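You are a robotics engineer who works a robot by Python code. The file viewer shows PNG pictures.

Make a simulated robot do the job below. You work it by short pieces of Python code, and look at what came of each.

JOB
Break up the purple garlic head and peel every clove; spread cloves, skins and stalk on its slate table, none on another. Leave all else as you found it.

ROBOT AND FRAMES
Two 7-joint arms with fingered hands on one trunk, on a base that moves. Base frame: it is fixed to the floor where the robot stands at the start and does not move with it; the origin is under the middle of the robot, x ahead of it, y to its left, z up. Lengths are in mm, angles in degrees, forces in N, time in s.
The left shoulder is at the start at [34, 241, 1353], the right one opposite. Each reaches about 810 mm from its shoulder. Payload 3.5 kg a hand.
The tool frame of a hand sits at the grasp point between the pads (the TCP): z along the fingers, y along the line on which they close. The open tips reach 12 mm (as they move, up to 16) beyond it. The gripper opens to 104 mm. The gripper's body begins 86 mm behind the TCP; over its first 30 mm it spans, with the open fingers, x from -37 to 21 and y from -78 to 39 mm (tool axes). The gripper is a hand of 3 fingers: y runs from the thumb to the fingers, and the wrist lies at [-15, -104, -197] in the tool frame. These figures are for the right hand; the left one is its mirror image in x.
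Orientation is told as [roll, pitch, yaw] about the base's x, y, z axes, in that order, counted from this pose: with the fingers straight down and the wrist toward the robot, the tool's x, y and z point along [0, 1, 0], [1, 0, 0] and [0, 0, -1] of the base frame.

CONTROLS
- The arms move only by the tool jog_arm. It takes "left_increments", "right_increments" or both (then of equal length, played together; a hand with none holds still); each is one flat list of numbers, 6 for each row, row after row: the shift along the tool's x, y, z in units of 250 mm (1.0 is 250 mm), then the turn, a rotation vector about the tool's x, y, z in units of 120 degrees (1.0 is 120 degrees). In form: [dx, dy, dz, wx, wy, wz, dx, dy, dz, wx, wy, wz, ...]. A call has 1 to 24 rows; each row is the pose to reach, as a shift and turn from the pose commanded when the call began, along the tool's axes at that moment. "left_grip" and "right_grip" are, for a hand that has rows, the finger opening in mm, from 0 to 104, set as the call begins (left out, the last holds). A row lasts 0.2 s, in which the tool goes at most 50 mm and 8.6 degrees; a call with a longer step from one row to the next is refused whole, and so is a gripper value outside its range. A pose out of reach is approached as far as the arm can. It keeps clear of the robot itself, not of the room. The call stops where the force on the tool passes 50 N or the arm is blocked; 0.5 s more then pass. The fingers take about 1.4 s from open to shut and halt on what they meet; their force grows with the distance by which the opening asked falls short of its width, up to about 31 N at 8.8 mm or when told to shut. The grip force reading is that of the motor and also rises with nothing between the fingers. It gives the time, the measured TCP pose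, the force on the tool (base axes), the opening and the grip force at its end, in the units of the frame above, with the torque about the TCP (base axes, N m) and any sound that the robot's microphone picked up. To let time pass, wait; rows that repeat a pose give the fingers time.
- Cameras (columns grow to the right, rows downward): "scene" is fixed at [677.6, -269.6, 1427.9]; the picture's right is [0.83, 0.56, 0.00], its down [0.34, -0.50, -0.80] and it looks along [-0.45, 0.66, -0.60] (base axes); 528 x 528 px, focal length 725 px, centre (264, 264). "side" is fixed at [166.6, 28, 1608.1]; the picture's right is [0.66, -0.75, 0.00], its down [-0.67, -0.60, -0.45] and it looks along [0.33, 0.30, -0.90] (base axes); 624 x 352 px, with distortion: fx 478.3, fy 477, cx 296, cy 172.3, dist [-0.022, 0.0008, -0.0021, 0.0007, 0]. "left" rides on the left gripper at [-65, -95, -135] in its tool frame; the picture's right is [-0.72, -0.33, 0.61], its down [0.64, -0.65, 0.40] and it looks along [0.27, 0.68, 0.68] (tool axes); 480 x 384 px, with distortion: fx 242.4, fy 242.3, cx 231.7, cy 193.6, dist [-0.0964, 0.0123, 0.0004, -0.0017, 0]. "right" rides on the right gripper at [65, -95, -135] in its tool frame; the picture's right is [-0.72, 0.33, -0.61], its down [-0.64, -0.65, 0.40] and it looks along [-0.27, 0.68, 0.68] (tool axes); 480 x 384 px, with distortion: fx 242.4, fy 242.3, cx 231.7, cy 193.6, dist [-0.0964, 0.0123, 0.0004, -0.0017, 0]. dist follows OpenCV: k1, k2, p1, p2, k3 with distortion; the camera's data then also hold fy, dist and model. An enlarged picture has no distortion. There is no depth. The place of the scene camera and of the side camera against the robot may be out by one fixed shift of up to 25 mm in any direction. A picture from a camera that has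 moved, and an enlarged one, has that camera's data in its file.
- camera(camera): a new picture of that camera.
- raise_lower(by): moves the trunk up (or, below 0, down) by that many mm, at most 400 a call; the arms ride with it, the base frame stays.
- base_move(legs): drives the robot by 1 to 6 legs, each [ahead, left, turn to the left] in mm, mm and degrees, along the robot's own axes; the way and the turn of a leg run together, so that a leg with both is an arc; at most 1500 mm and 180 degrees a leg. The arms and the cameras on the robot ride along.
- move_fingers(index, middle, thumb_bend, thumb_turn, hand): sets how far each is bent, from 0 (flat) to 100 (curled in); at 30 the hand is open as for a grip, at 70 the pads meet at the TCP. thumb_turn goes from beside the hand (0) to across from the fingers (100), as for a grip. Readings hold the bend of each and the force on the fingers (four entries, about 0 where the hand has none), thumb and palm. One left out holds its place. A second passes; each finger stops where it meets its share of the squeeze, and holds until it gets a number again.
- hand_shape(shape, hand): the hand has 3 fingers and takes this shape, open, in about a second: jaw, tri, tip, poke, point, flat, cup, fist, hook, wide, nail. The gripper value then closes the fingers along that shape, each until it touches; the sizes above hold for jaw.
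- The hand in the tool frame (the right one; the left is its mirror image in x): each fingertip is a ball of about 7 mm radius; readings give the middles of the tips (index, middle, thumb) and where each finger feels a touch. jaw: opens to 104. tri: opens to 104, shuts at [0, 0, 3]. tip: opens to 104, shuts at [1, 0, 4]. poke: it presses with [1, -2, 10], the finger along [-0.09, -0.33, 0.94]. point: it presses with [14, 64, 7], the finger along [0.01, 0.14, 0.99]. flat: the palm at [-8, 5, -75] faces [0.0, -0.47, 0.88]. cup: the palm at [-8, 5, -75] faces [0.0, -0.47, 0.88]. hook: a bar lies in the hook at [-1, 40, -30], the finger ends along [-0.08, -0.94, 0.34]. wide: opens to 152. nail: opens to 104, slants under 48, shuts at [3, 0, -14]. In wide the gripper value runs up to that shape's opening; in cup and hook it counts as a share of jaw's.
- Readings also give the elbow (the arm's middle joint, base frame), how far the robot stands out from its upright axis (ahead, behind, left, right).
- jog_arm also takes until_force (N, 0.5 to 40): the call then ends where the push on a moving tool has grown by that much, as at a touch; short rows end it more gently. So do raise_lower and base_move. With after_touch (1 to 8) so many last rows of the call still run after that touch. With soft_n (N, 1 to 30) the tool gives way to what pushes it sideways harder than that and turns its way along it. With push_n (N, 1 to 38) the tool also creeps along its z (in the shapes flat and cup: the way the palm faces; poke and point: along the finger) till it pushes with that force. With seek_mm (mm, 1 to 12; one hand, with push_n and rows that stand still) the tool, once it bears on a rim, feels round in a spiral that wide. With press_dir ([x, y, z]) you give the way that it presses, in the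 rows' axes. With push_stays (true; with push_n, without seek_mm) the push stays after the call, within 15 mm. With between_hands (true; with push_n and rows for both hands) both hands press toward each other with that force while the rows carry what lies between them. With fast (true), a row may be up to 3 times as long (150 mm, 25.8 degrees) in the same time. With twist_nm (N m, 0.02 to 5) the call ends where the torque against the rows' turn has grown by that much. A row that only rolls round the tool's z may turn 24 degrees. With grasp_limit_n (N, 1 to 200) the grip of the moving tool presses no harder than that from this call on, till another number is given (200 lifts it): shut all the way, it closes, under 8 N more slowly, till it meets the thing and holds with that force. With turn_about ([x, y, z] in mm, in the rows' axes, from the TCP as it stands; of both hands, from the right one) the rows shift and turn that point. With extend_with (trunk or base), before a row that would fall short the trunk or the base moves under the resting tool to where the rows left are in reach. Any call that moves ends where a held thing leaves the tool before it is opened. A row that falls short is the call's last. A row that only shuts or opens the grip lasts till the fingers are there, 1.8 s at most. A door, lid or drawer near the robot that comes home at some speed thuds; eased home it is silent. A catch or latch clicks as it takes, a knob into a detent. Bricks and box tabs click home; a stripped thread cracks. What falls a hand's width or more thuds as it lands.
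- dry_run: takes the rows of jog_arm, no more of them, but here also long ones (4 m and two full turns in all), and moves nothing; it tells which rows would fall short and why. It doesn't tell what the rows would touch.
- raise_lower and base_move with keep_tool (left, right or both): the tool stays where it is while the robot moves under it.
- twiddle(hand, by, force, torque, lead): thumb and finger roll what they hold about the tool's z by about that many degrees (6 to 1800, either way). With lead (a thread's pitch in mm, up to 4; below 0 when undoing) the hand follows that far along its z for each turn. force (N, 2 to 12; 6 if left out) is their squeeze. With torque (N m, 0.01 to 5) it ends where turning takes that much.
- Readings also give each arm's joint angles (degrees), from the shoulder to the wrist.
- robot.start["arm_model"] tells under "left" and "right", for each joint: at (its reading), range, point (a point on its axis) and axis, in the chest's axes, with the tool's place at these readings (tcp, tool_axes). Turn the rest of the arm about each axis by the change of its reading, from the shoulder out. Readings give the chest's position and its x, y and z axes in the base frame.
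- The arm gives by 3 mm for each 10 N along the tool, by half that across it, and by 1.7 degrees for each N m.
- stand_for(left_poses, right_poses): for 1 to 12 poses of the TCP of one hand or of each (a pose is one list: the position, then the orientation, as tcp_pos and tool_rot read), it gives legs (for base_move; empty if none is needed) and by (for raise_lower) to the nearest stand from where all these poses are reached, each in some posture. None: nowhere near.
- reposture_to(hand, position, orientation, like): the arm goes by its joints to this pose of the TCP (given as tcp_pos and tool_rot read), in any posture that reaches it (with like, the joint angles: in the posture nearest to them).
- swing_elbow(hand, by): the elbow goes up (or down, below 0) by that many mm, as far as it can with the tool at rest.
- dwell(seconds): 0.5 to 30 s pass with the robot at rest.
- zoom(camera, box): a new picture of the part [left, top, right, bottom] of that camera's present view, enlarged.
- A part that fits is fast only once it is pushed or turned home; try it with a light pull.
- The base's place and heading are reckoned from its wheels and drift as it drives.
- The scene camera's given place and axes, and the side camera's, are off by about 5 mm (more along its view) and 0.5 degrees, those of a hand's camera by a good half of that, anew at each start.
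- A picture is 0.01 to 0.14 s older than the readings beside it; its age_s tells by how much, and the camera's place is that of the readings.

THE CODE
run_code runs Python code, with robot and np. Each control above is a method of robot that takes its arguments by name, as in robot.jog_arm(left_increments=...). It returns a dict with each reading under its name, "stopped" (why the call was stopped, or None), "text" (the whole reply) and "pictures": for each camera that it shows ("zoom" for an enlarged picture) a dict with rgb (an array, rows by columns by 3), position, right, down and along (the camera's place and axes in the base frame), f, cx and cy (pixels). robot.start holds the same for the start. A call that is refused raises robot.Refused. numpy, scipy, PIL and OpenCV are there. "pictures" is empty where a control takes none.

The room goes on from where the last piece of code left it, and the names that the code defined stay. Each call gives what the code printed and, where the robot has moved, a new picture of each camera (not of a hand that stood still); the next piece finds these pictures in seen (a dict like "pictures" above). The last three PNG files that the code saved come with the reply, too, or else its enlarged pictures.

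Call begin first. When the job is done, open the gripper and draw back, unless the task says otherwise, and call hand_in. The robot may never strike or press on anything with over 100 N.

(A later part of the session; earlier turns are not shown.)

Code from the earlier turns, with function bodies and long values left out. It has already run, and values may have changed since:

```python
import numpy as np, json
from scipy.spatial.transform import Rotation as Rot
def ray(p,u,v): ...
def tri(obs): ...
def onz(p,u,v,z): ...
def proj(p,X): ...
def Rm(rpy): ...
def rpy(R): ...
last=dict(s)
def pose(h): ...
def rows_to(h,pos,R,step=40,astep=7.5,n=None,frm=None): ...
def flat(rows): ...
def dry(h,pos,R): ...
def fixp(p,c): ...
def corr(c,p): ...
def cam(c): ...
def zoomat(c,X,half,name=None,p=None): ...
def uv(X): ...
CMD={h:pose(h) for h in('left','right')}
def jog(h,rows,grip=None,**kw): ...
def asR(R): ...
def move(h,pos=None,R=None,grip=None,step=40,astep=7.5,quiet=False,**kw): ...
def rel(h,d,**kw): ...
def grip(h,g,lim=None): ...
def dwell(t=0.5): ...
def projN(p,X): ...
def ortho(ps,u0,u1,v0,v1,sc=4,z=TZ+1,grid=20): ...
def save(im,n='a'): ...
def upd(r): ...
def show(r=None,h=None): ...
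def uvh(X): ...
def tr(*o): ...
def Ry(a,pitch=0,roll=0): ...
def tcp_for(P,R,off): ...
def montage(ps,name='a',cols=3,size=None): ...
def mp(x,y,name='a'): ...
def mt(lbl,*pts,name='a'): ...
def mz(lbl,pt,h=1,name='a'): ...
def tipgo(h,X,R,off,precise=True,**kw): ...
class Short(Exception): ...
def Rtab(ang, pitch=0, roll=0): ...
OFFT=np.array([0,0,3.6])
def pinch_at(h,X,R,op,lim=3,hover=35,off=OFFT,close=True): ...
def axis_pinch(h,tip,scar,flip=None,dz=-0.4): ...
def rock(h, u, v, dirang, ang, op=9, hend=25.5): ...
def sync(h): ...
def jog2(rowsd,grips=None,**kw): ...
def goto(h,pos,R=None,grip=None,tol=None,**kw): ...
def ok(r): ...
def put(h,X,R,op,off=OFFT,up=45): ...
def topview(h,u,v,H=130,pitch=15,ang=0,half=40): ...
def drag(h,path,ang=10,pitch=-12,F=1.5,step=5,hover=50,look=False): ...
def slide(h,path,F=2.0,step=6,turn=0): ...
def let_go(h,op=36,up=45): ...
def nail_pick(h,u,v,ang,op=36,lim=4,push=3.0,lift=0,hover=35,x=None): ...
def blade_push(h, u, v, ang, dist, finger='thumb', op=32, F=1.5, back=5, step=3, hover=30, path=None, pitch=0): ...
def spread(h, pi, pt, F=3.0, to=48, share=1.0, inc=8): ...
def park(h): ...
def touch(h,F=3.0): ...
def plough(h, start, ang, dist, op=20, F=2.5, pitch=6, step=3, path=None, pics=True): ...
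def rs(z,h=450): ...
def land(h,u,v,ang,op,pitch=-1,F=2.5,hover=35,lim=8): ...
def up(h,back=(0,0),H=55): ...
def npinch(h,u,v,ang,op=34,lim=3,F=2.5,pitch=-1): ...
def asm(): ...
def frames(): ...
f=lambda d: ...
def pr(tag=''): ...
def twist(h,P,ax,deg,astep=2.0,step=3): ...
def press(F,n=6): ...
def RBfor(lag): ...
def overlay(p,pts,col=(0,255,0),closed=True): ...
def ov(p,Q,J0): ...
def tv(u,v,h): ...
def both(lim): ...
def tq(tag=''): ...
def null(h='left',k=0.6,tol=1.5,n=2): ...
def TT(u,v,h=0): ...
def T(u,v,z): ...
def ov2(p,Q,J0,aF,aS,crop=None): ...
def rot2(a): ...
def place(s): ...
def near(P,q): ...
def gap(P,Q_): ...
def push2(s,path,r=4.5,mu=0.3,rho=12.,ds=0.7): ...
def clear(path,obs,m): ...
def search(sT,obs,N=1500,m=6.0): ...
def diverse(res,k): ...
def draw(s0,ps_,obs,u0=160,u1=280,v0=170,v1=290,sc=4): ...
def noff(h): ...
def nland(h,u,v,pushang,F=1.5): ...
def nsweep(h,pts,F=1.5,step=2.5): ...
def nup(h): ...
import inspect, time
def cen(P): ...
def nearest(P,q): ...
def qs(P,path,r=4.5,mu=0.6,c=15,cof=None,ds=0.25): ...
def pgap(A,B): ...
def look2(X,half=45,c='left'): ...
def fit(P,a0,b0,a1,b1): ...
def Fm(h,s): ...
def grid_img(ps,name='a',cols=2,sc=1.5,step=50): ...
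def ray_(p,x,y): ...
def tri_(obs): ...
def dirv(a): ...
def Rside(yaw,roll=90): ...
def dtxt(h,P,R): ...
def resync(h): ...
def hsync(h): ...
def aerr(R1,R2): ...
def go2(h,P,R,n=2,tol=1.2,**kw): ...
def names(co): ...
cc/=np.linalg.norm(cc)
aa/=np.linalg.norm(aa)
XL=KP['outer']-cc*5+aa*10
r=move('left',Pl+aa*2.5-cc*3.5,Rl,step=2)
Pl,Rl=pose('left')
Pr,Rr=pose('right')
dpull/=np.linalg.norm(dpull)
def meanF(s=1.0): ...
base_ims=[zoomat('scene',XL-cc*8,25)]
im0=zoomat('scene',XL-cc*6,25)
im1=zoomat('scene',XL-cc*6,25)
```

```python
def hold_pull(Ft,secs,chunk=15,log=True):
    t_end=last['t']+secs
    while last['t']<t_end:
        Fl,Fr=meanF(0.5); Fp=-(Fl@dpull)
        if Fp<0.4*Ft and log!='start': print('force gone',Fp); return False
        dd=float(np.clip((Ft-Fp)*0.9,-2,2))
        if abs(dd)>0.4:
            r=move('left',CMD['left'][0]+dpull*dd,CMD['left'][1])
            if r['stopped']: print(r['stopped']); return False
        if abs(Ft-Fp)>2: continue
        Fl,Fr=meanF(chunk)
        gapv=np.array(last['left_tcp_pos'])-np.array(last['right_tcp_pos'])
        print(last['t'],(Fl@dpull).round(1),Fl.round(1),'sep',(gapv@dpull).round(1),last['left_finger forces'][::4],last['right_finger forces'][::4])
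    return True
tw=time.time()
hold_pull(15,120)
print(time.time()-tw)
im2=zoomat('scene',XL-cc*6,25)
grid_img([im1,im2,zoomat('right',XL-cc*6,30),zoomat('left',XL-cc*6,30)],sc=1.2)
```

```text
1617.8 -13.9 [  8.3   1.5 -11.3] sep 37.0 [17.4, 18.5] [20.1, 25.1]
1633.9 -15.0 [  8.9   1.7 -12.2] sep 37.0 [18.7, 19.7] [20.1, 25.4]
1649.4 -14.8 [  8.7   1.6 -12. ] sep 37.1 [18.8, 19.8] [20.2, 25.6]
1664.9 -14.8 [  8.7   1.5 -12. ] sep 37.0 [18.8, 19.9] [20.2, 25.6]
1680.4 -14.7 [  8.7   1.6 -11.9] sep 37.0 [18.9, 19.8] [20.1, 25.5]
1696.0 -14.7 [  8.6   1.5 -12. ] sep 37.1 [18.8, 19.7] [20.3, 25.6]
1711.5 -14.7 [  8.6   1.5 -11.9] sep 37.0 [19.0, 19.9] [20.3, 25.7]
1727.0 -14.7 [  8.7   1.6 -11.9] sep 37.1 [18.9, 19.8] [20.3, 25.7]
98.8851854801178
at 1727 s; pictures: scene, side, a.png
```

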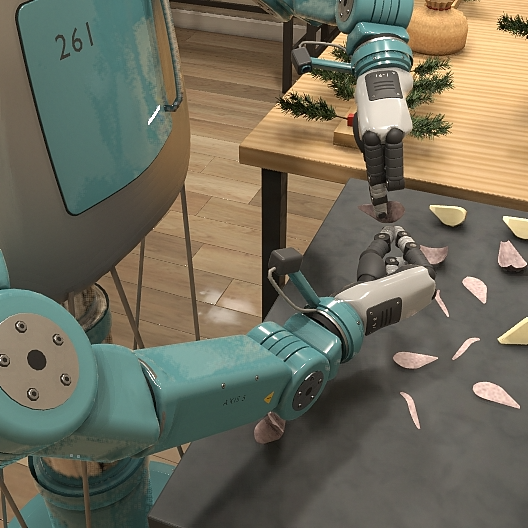

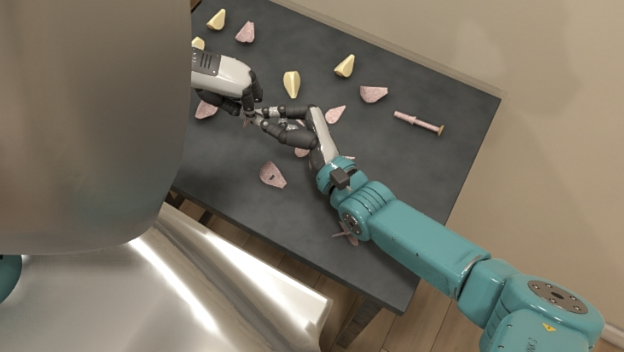

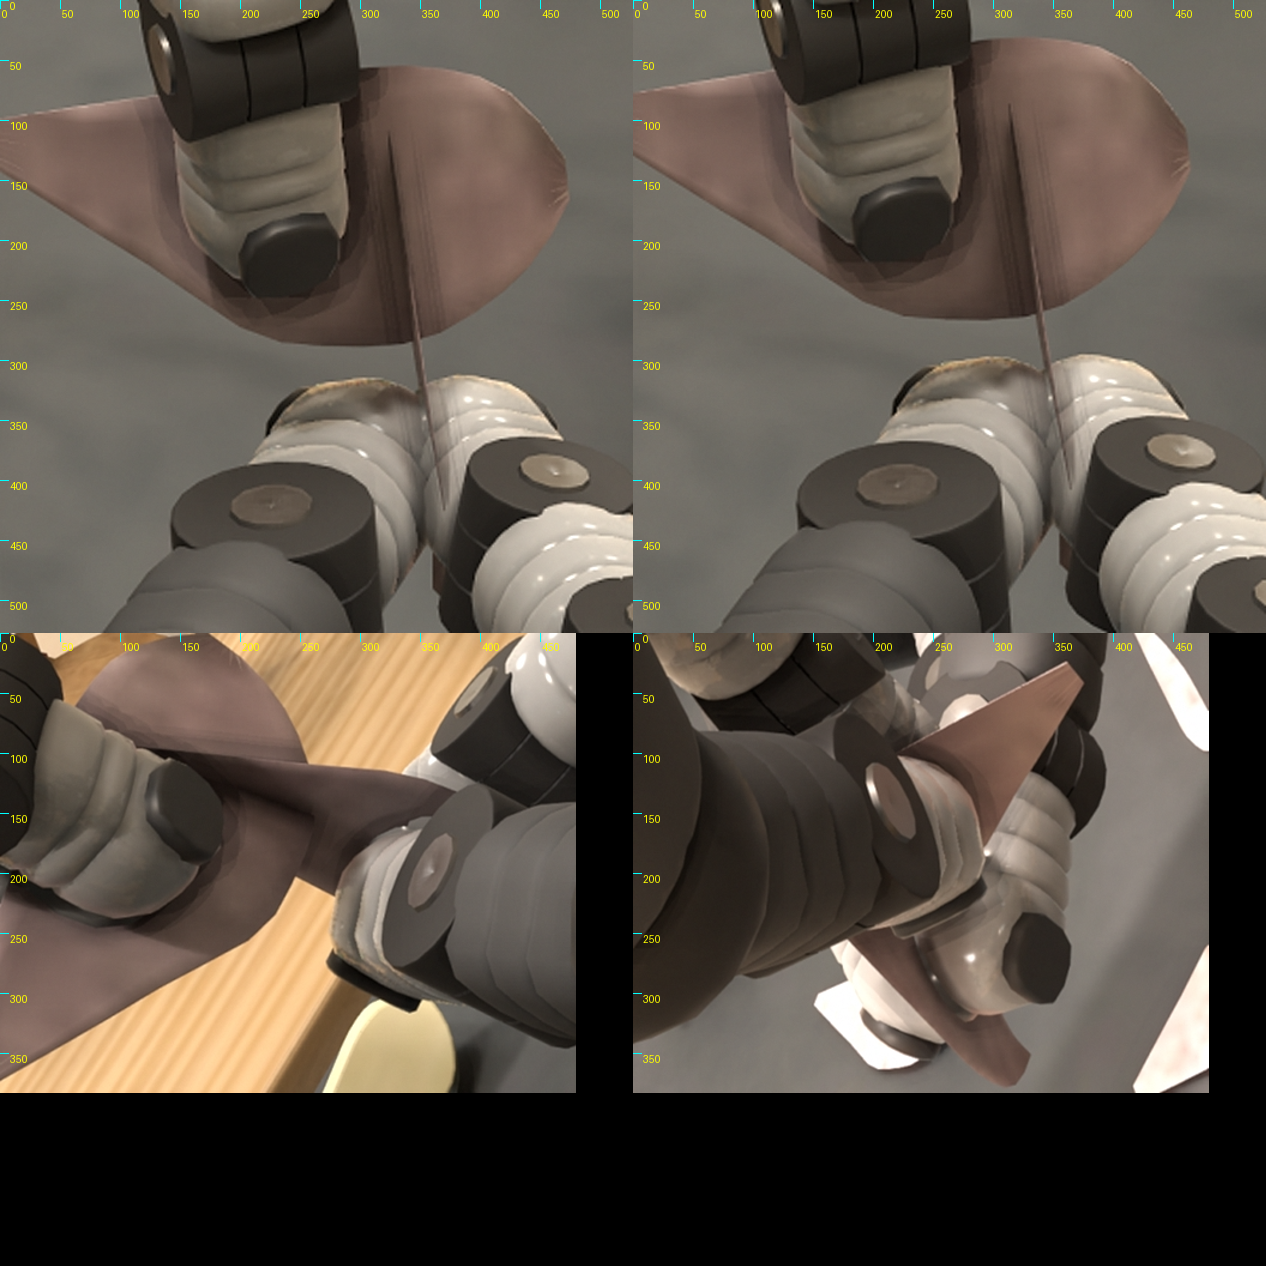

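```python
def sepF(s=0.6):
    Fl,Fr=meanF(s); gv=np.array(last['left_tcp_pos'])-np.array(last['right_tcp_pos'])
    return float(-(Fl@dpull)), float(gv@dpull)
def cyc(h,amps,n=24,period=6,phase=0,fast=False):
    # amps: base-frame shift vector (mm), base-frame rotation vector (deg)
    Rc=CMD[h][1]; rows=[]
    for i in range(n):
        s_=np.sin(2*np.pi*(i+1)/period)
        rows+= list(Rc.T@amps[0]*s_/250)+list(Rc.T@amps[1]*s_/120)
    kw={h+'_increments':[float(x) for x in rows]}
    if fast: kw['fast']=True
    r=robot.jog_arm(**kw); upd(r); return r
Z3=np.zeros(3)
print(sepF())
for i in range(8):
    r=cyc('left',(dpull*4.5,Z3),period=4)
    Fp,sp=sepF(); print(last['t'],round(Fp,1),round(sp,1),r['stopped'])
    if r['stopped'] or Fp<7: break
im3=zoomat('scene',XL-cc*6,25)
grid_img([im2,im3],sc=1.4)
```

```text
(14.840378968080636, 37.10468865145855)
1733.4 11.5 40.3 None
1739.3 11.3 40.3 None
1745.1 11.9 40.0 None
1751.0 10.9 40.3 None
1756.7 11.5 40.7 None
1762.5 11.4 40.8 None
1768.4 10.3 40.4 None
1774.0 9.6 41.9 None
at 1774 s; pictures: scene, side, a.png
```

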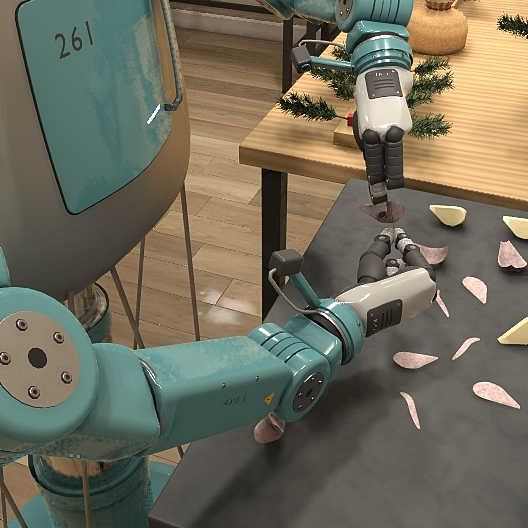

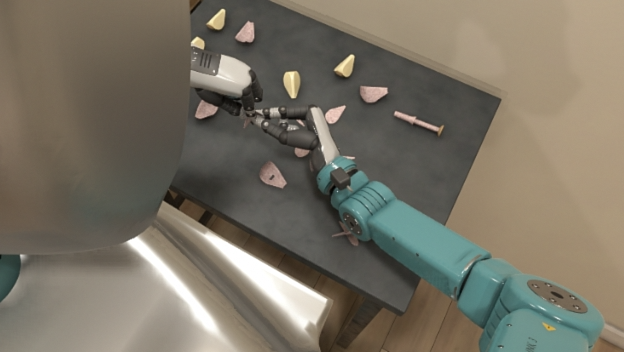

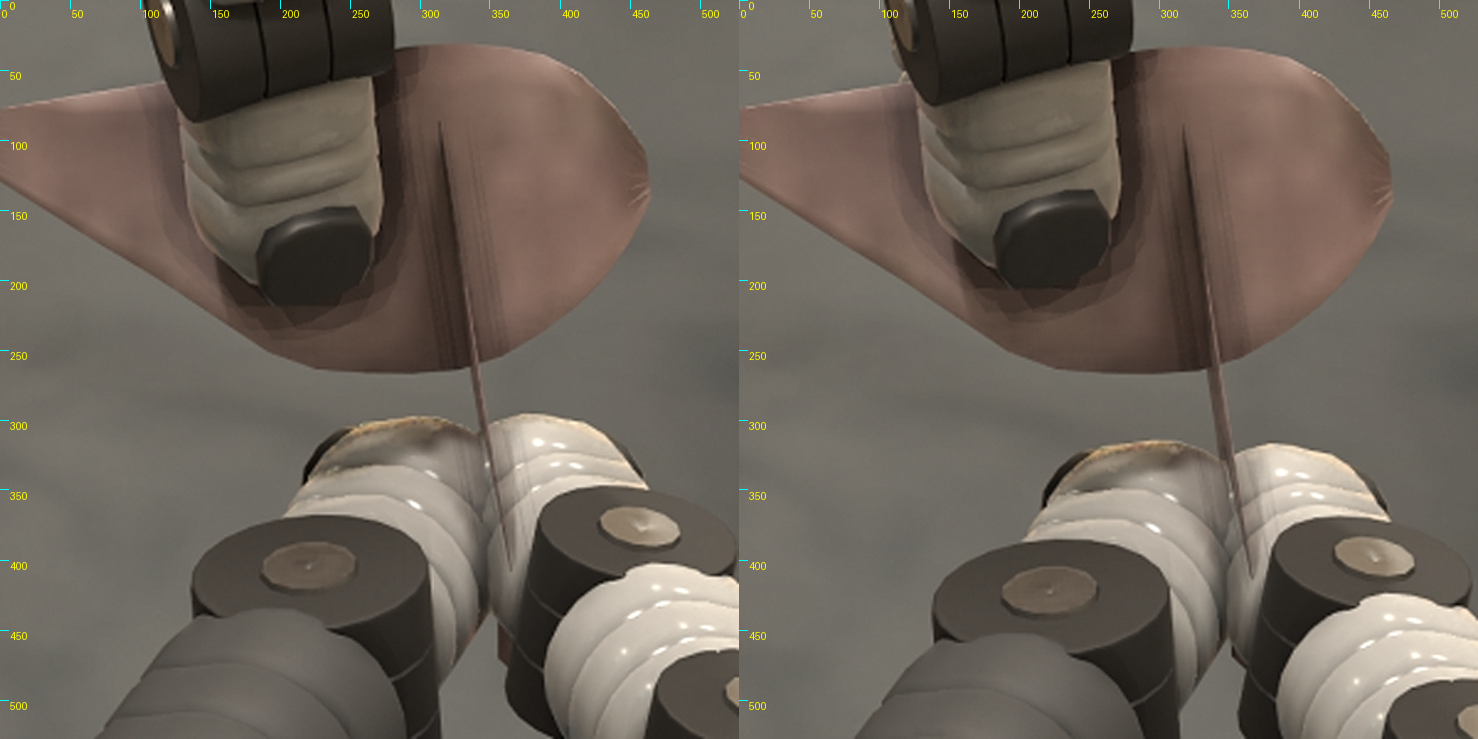

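```python
grip('right',0,200); grip('left',0,200)
show(h='left'); show(h='right')
def hold2(Ft,secs,chunk=30):
    t_end=last['t']+secs
    while last['t']<t_end:
        Fp,sp=sepF(1.0)
        if Fp<0.35*Ft: print('force gone',round(Fp,1)); return False
        dd=float(np.clip((Ft-Fp)*0.9,-2,2))
        if abs(dd)>0.5:
            r=move('left',CMD['left'][0]+dpull*dd,CMD['left'][1])
            if r['stopped']: print(r['stopped']); return False
            continue
        Fq,sq=sepF(chunk); print(round(last['t']),round(Fp,1),round(Fq,2),round(sp,1),round(sq,1),end=' | ')
    return True
tw=time.time()
hold2(14,300)
print(time.time()-tw)
im4=zoomat('scene',XL-cc*6,25)
grid_img([im3,im4],sc=1.4)
```

```text
left uvz [108.8 334.4 153.4] rot [5.1, -16.3, -55.6] F [6.4, 0.4, -9.0] open 0.3 gf 31.2 ff [26.9, 0.0, 0.1, 0.0, 27.3, 0.1] tips [[-1.7, 3.9, 4.2], [7.1, -1.6, -58.9], [0.0, -5.8, 2.9]]
right uvz [129.9 332.7 117.4] rot [90.2, -0.1, 27.1] F [-6.4, -1.0, 8.2] open 0.0 gf 31.1 ff [28.5, 0.1, 0.0, 0.0, 32.5, 0.0] tips [[2.5, 3.1, 3.4], [-8.9, -1.9, -59.2], [1.2, -6.4, 3.1]]
1809 13.8 13.83 39.2 39.1 | 1840 13.7 13.86 39.1 39.0 | 1871 13.7 13.8 39.0 39.2 | 1902 13.6 13.7 39.2 39.2 | 1933 13.5 13.65 39.2 39.2 | 1964 13.6 13.65 39.2 39.3 | 1995 13.8 13.53 39.3 39.3 | 2029 13.6 13.58 38.8 38.9 | 2060 13.6 13.57 38.9 39.0 | 2092 14.0 14.1 39.1 39.1 | 289.20802760124207
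at 2092 s; pictures: scene, side, a.png
```

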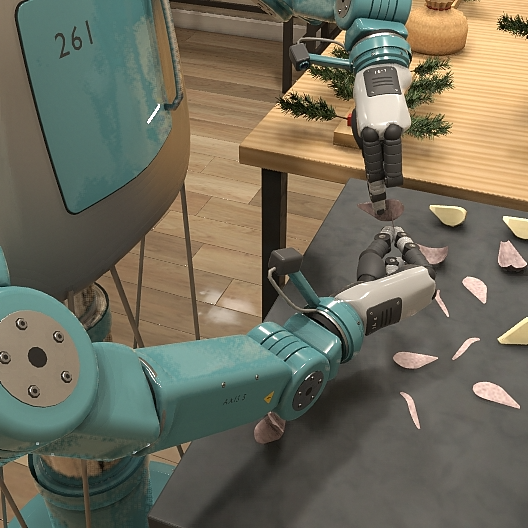

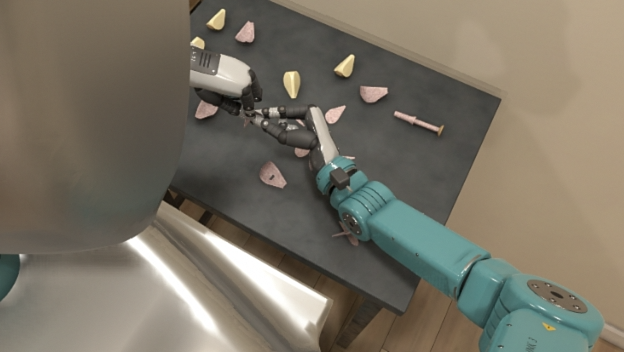

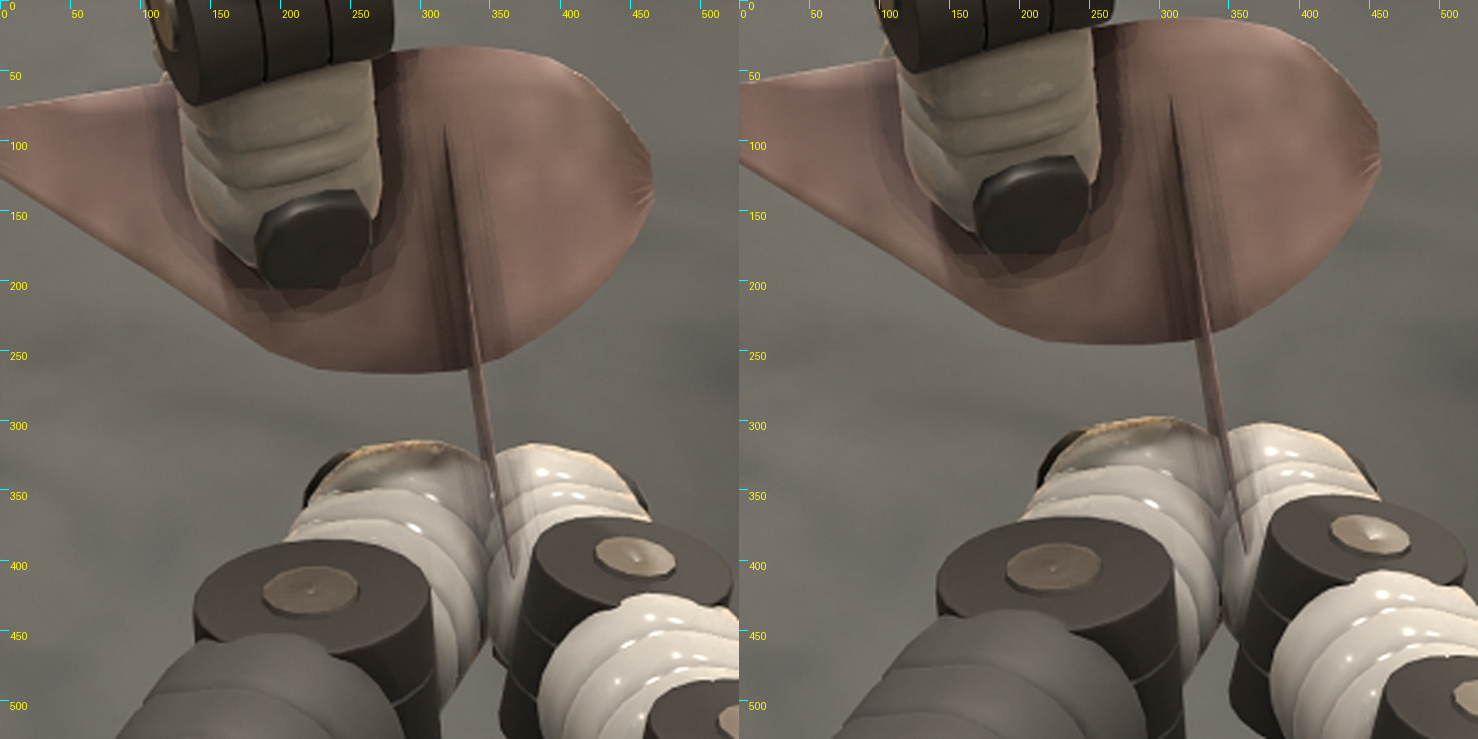

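```python
def setpull(Ft,n=10):
    for i in range(n):
        Fp,sp=sepF(0.6); dd=float(np.clip((Ft-Fp)*0.85,-2.5,2.5))
        if abs(dd)<0.6: break
        move('left',CMD['left'][0]+dpull*dd,CMD['left'][1])
    return round(Fp,1),round(sp,1)
def rock(h,axis,deg):
    P,R=CMD[h]; Xp_=P+R@OFFT; Rn=R@Rot.from_rotvec(np.radians(deg)*np.eye(3)[axis]).as_matrix()
    return move(h,Xp_-Rn@OFFT,Rn,astep=2)
def rep(lbl):
    Fp,sp=sepF(0.6); Rl=pose('left')[1]
    print(lbl,'F',round(Fp,1),'sep',round(sp,1),'Fl',(Rl.T@np.array(last['left_mean force'])).round(1),'Tl',(Rl.T@np.array(last['left_ft_torque'])).round(2),'Tr',(Rl.T@np.array(last['right_ft_torque'])).round(2))
print(setpull(11)); rep('start')
ims=[zoomat('scene',XL-cc*4,25)]
for ax in (1,2):
    for dg in (6,6,-12,-6,-6,12):
        rock('left',ax,dg); rep(f'ax{ax} {dg}')
    ims.append(zoomat('scene',XL-cc*4,25))
grid_img(ims,cols=3,sc=1.15)
```

```text
(11.6, 40.9)
start F 11.6 sep 40.9 Fl [ 5.   0.9 10.5] Tl [-0.05  0.05  0.01] Tr [0.06 0.01 0.03]
ax1 6 F 11.5 sep 41.1 Fl [ 3.2  0.8 11.1] Tl [-0.08  0.01 -0.01] Tr [0.02 0.06 0.02]
ax1 6 F 12.0 sep 42.3 Fl [ 1.9  1.2 11.9] Tl [-0.06 -0.07  0.  ] Tr [0.01 0.05 0.01]
ax1 -12 F 11.9 sep 42.7 Fl [ 5.4 -0.2 10.6] Tl [-0.06  0.02 -0.02] Tr [0.02 0.05 0.01]
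ax1 -6 F 12.1 sep 42.3 Fl [ 6.4 -0.1 10.3] Tl [-0.02  0.08 -0.02] Tr [ 0.02 -0.01  0.03]
ax1 -6 F 12.2 sep 42.1 Fl [ 8.1 -0.   9.3] Tl [-0.03  0.1   0.  ] Tr [ 0.02  0.01 -0.01]
ax1 12 F 11.4 sep 42.6 Fl [ 5.3 -0.1 10.2] Tl [-0.01  0.05  0.  ] Tr [0.02 0.03 0.02]
ax2 6 F 11.7 sep 42.7 Fl [ 5.8 -0.7 10.3] Tl [0.01 0.04 0.02] Tr [0.   0.01 0.01]
ax2 6 F 11.8 sep 42.8 Fl [ 5.3 -1.4 10.5] Tl [-0.04  0.04 -0.04] Tr [0.09 0.04 0.05]
ax2 -12 F 10.5 sep 41.7 Fl [4.4 0.6 9.7] Tl [-0.08  0.03  0.04] Tr [ 0.01  0.01 -0.03]
ax2 -6 F 11.0 sep 44.7 Fl [5.2 0.5 9.8] Tl [-0.03  0.02  0.02] Tr [ 0.02  0.03 -0.03]
ax2 -6 F 11.4 sep 45.0 Fl [ 4.9  1.2 10.3] Tl [-0.03  0.01  0.05] Tr [0.03 0.05 0.02]
ax2 12 F 10.8 sep 43.7 Fl [5.3 0.6 9.5] Tl [-0.03  0.05 -0.04] Tr [-0.02  0.07  0.04]
at 2117 s; pictures: scene, side, a.png
```

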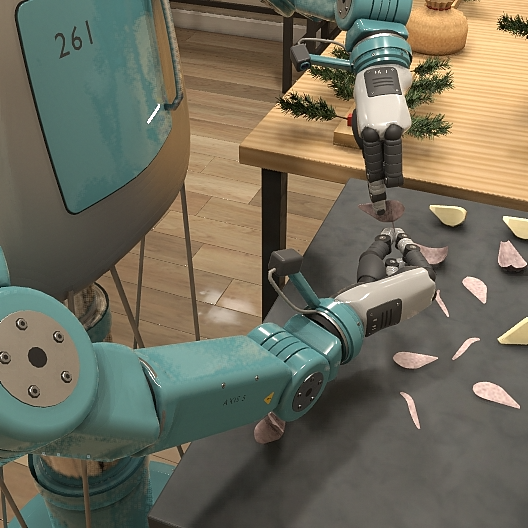

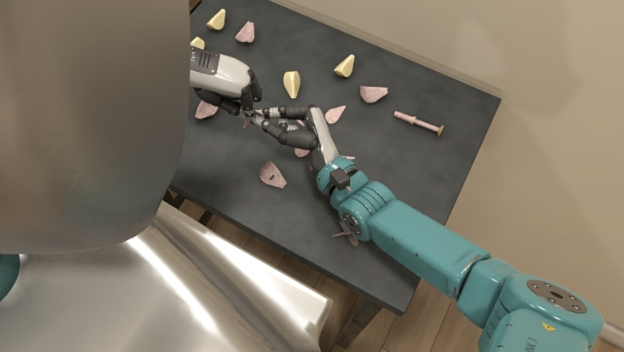

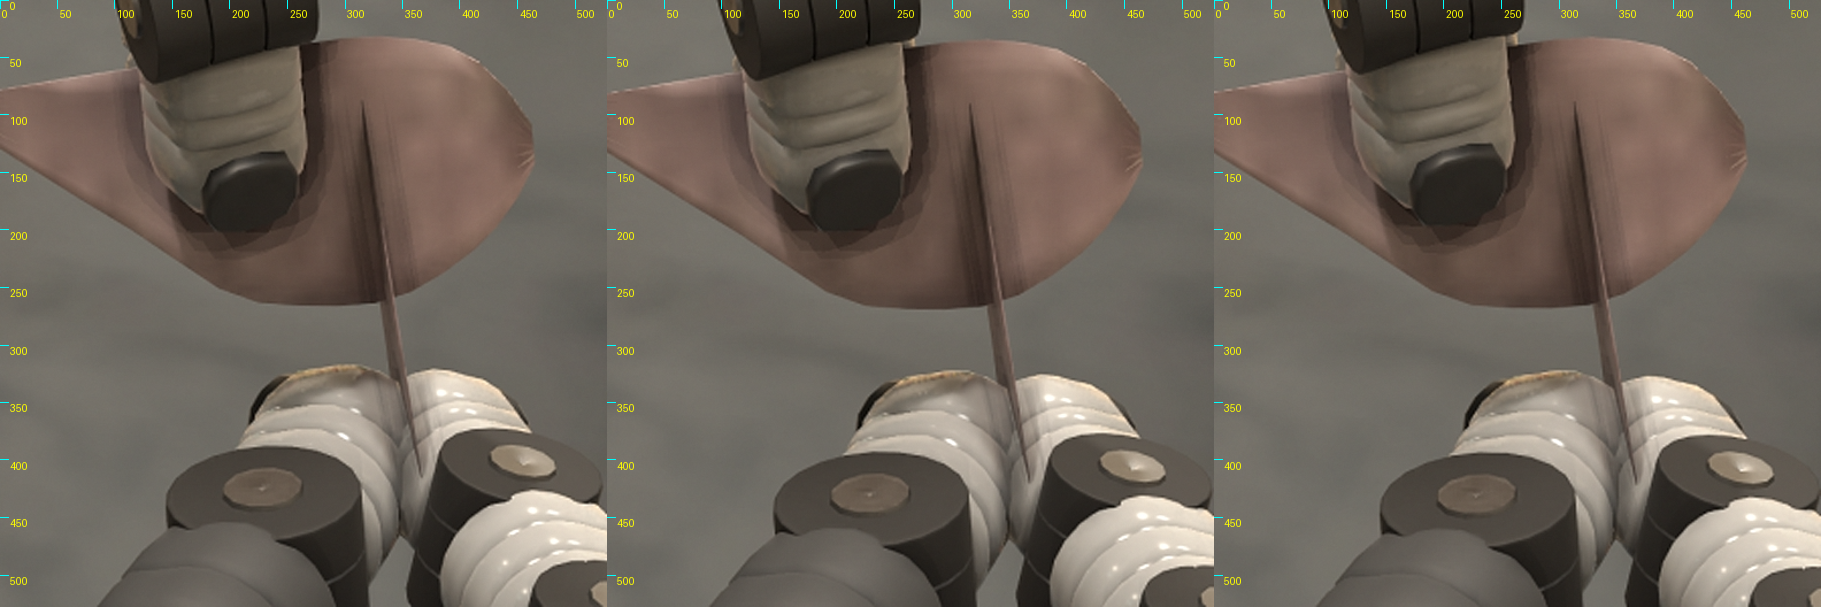

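```python
for i in range(10):
    Fl,Fr=meanF(0.6)
    if np.linalg.norm(Fl)<1.2: break
    move('left',CMD['left'][0]+np.clip(Fl*0.8,-3,3),CMD['left'][1])
print(Fl,Fr)
grip('left',0,12)
grip('right',8,5)
hsync('right'); Pr,Rr=pose('right')
move('right',Pr+Rr@np.array([4.0,0,1.5]),Rr,step=2)
grip('right',0,5); grip('right',0,15)
show(h='right'); show(h='left')
grid_img([zoomat(c,XL-cc*12,32) for c in ('scene','right','left')],cols=3,sc=1.1)
```

```text
[ 0.04 -0.9  -0.53] [-0.15  0.95  0.46]
right uvz [130.7 330.6 119.5] rot [89.9, 0.1, 27.0] F [0.8, 0.5, -0.2] open 0.1 gf 15.1 ff [12.8, 0.0, 0.1, 0.0, 12.3, 0.1] tips [[2.3, 3.0, 4.3], [-9.1, -3.7, -55.8], [-0.7, -3.7, 1.6]]
left uvz [114.3 333.  152.2] rot [4.8, -16.4, -55.9] F [-0.6, -0.6, 0.3] open 0.3 gf 11.8 ff [12.0, 0.0, 0.0, 0.0, 12.0, 0.1] tips [[-1.9, 3.7, 3.4], [7.1, -1.6, -58.9], [-1.9, -6.7, 2.6]]
at 2126 s; pictures: scene, left, side, a.png
```

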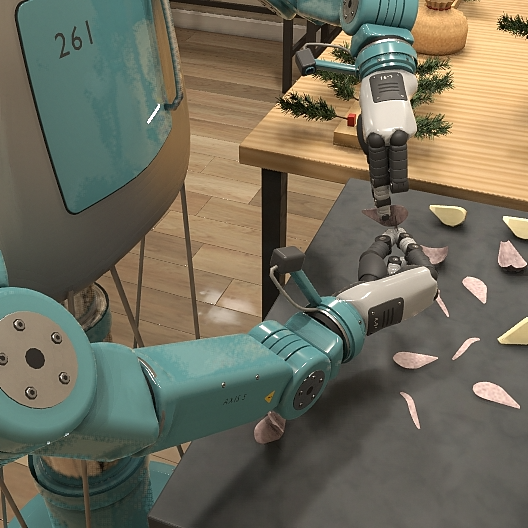

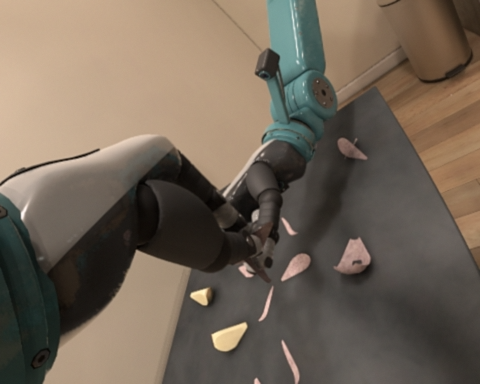

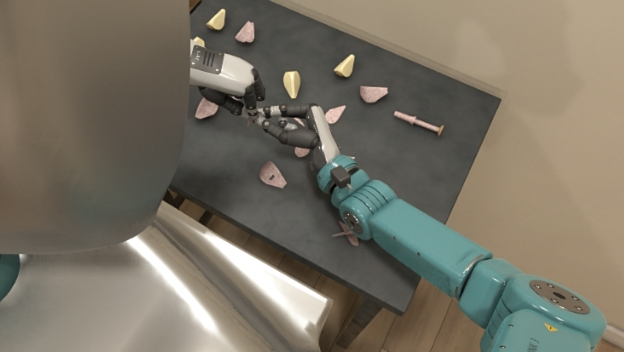

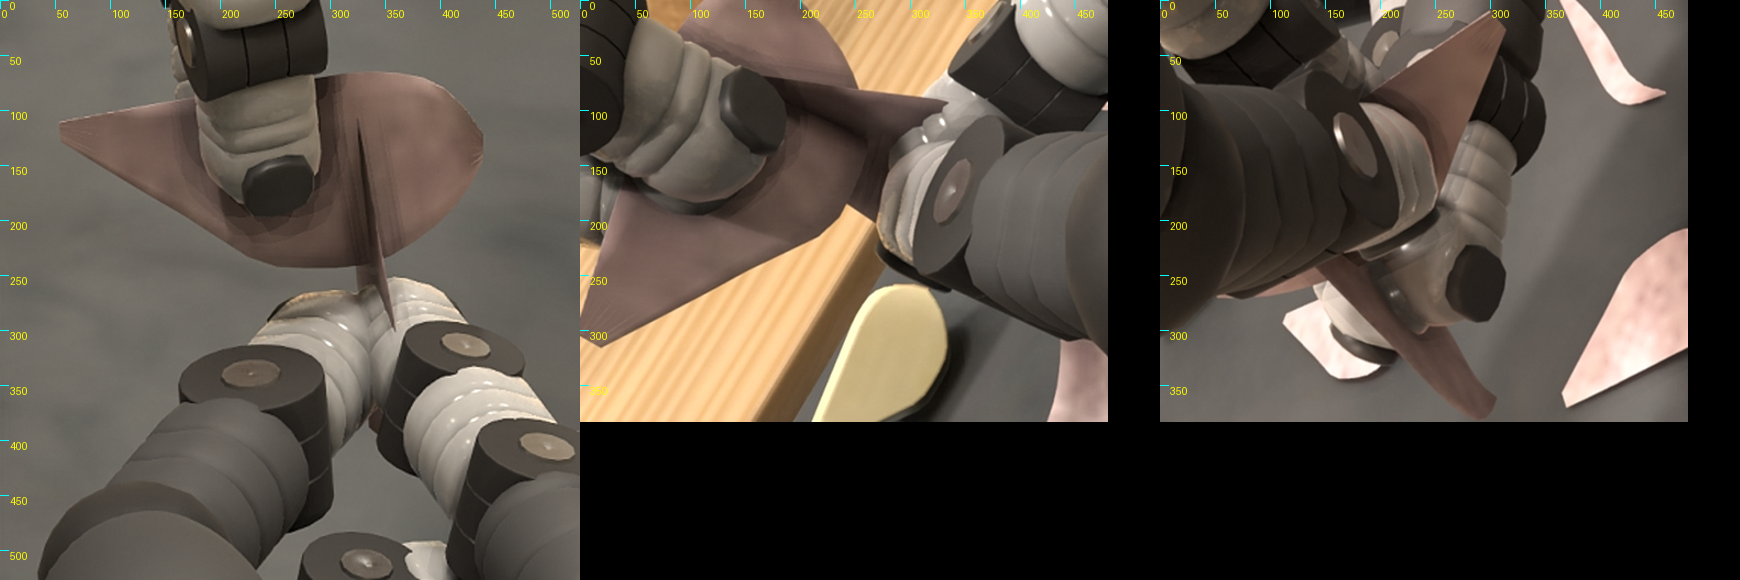

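```python
grip('left',14)
hsync('left'); Pl,Rl=pose('left')
move('left',Pl-Rl[:,2]*40,Rl,step=10)
go2('left',TT(150,500,190),Rtab(-50))
def rview(half=30,off=(20,-6,6),h='right'):
    P,R=pose(h); return zoomat(h,P+R@np.array(off,float),half)
def fixview(h='right',box=(150,190,240,262)):
    r=robot.zoom(camera=h,box=list(box)); return r['pictures']['zoom']
ref=fixview()
am=robot.start['arm_model']['right']
TA=np.array(am['tool_axes']); print(TA, am['axis'][6], am['point'][6], am['tcp'])
ax7=TA@np.array(am['axis'][6]); p7=TA@(np.array(am['point'][6])-np.array(am['tcp']))
p7c=p7-ax7*(p7@ax7); print(ax7,p7,p7c)
grid_img([ref,zoomat('scene',pose('right')[0]+[0,0,10],32)],sc=1.4)
```

```text
[[-0.    1.   -0.  ]
 [ 1.    0.    0.04]
 [ 0.04 -0.   -1.  ]] [0.6329, 0.0, -0.7742] [388.3, -67.4, -103.0] [465.6, -52.4, -253.4]
[0.  0.6 0.8] [ -15.04  -71.31 -153.33] [-15.02  28.21 -21.28]
at 2131 s; pictures: scene, left, side, a.png
```

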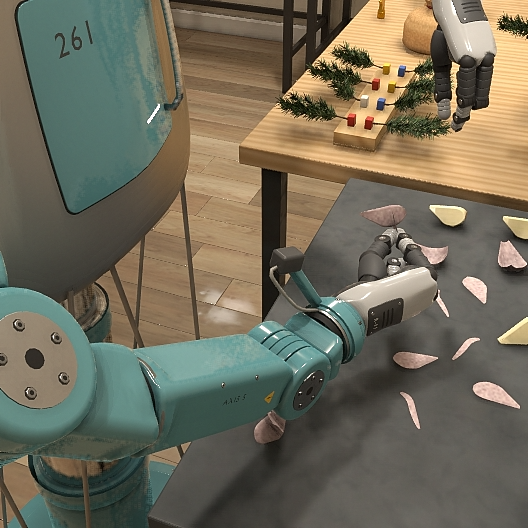

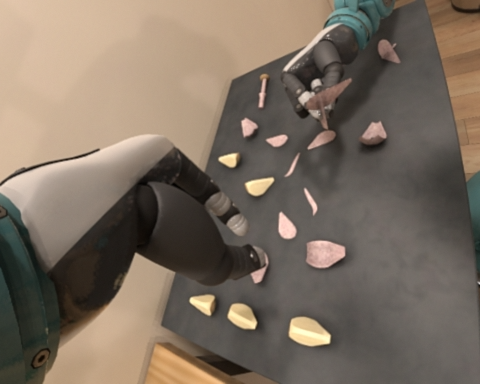

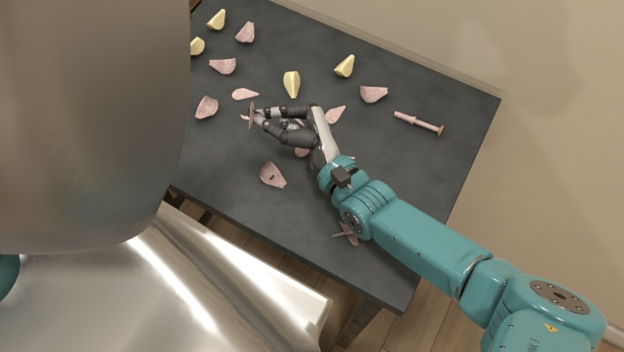

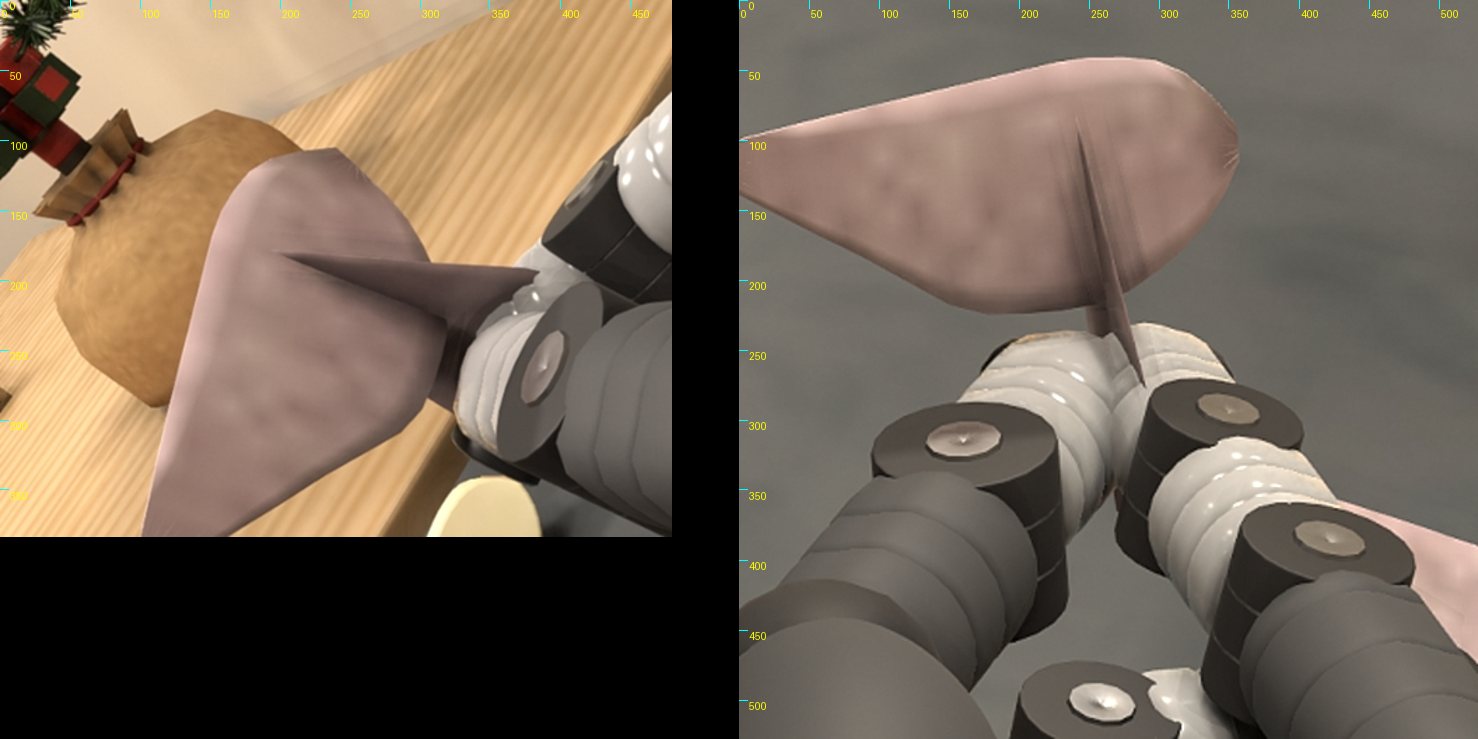

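```python
ax7=np.array([0,0.6,0.8]); 
def shake(h,angs,axis=None,pt=None):
    axis=ax7 if axis is None else np.array(axis,float)/np.linalg.norm(axis)
    pt=(p7c*[1 if h=='right' else -1,1,1]) if pt is None else np.array(pt,float)
    rows=[]
    for a_ in angs:
        rv=axis*a_; Rr_=Rot.from_rotvec(np.radians(rv)).as_matrix(); sh=pt-Rr_@pt
        rows+=list(sh/250)+list(rv/120)
    t_=last['t']
    r=robot.jog_arm(**{h+'_increments':[float(x) for x in rows]},fast=True); upd(r)
    return r['stopped'],round(r['t']-t_,1),r[h+'_finger forces'][::4]
print(shake('right',[18,36,18,0,-18,-36,-18,0,0]))
v1=fixview()
print(last['right_joint angles'])
grid_img([ref,v1],sc=1.6)
```

```text
(None, 2.3, [13.8, 13.8])
[45.4, 21.2, -95.2, 76.8, 49.0, 28.2, 88.8]
at 2133 s; pictures: scene, side, a.png
```

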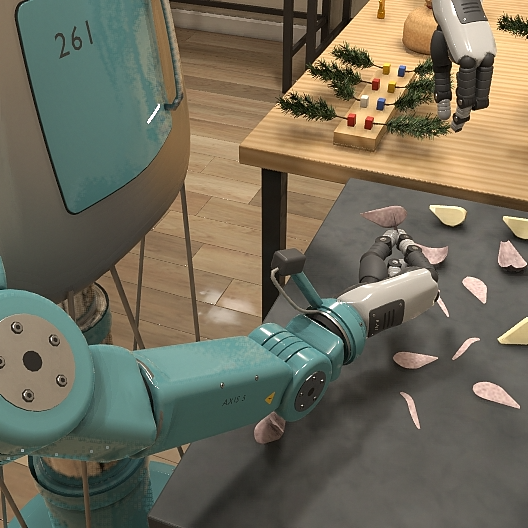

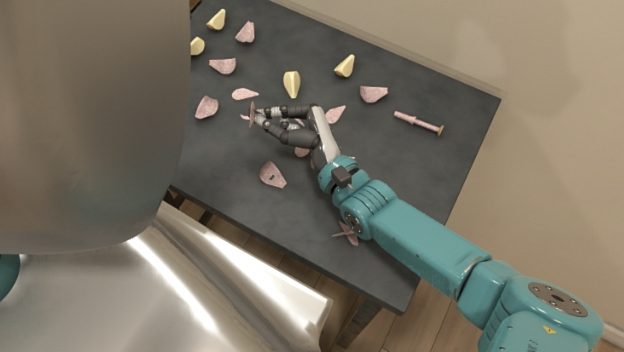

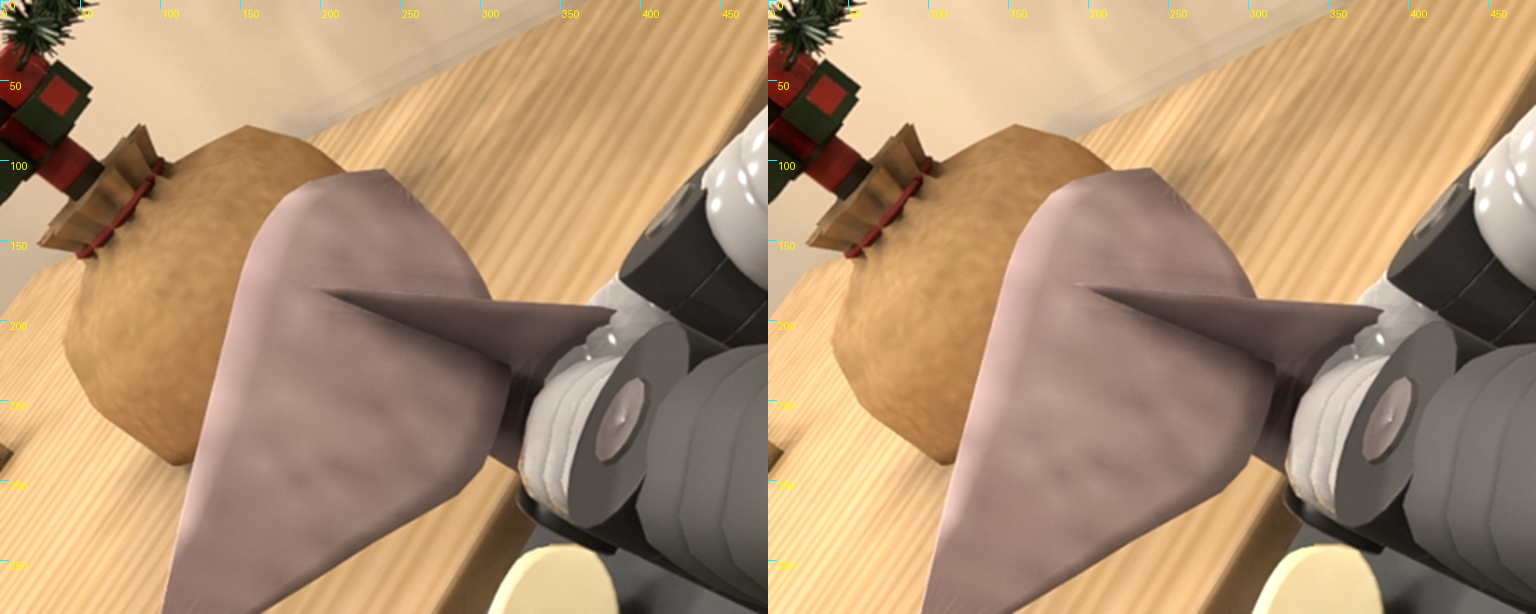

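```python
SEQ=[25,50,25,0,-25,-50,-25,0]*3
vs=[v1]
for i in range(4):
    print(shake('right',SEQ))
    if i in (0,3): vs.append(fixview())
print(last['right_joint angles'])
grid_img(vs,cols=3,sc=1.3)
```

```text
(None, 5.3, [13.3, 13.3])
(None, 5.2, [13.3, 13.3])
(None, 5.3, [13.6, 13.6])
(None, 5.3, [13.7, 13.7])
[48.0, 21.3, -99.5, 77.3, 55.4, 30.2, 85.2]
at 2155 s; pictures: scene, side, a.png
```

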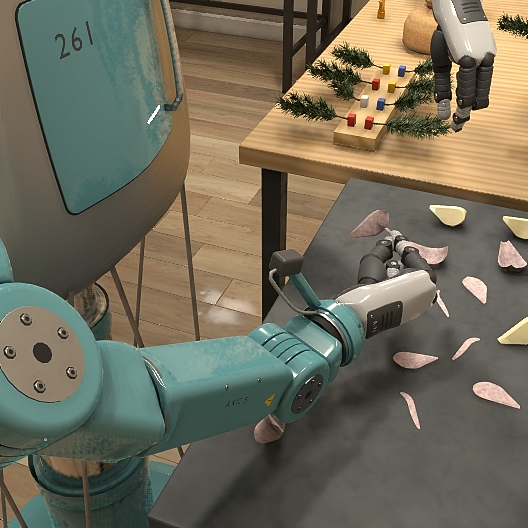

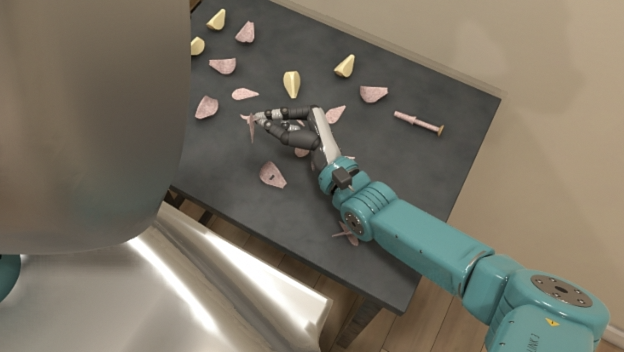

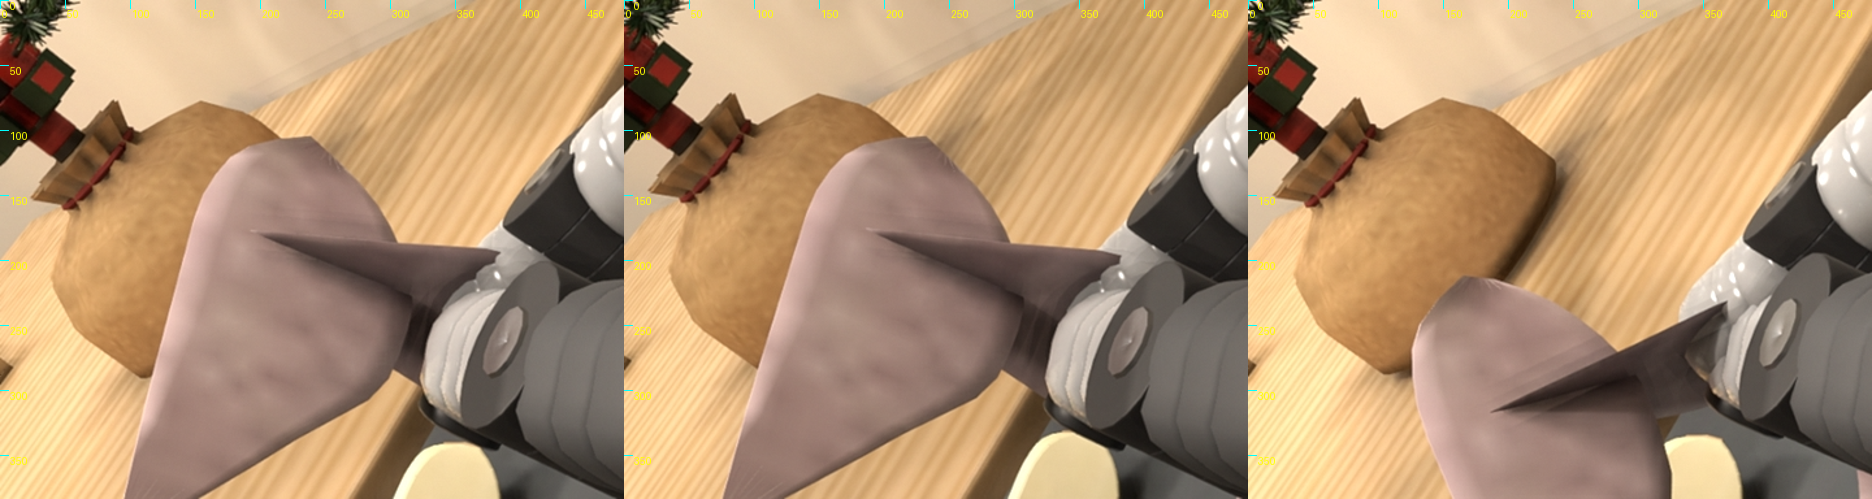

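```python
show(h='right'); print(last.get('right_touch'))
Pr,Rr=pose('right'); Xc=Pr+Rr@np.array([18,-12,6.])
V6=[zoomat(c,Xc,36) for c in ('right','left','scene','side')]
grid_img(V6,sc=1.4)
```

```text
right uvz [130.3 329.1 116.8] rot [89.9, 0.4, 27.0] F [0.5, -0.1, 0.4] open 0.1 gf 14.8 ff [13.7, 0.0, 0.1, 0.1, 13.7, 0.0] tips [[1.6, -2.5, 3.2], [-9.0, -1.8, -57.5], [-1.4, -2.1, 0.7]]
[[-0.3, -1.0, 3.4], None, [-0.1, 0.1, 3.0]]
at 2155 s; pictures: a.png
```

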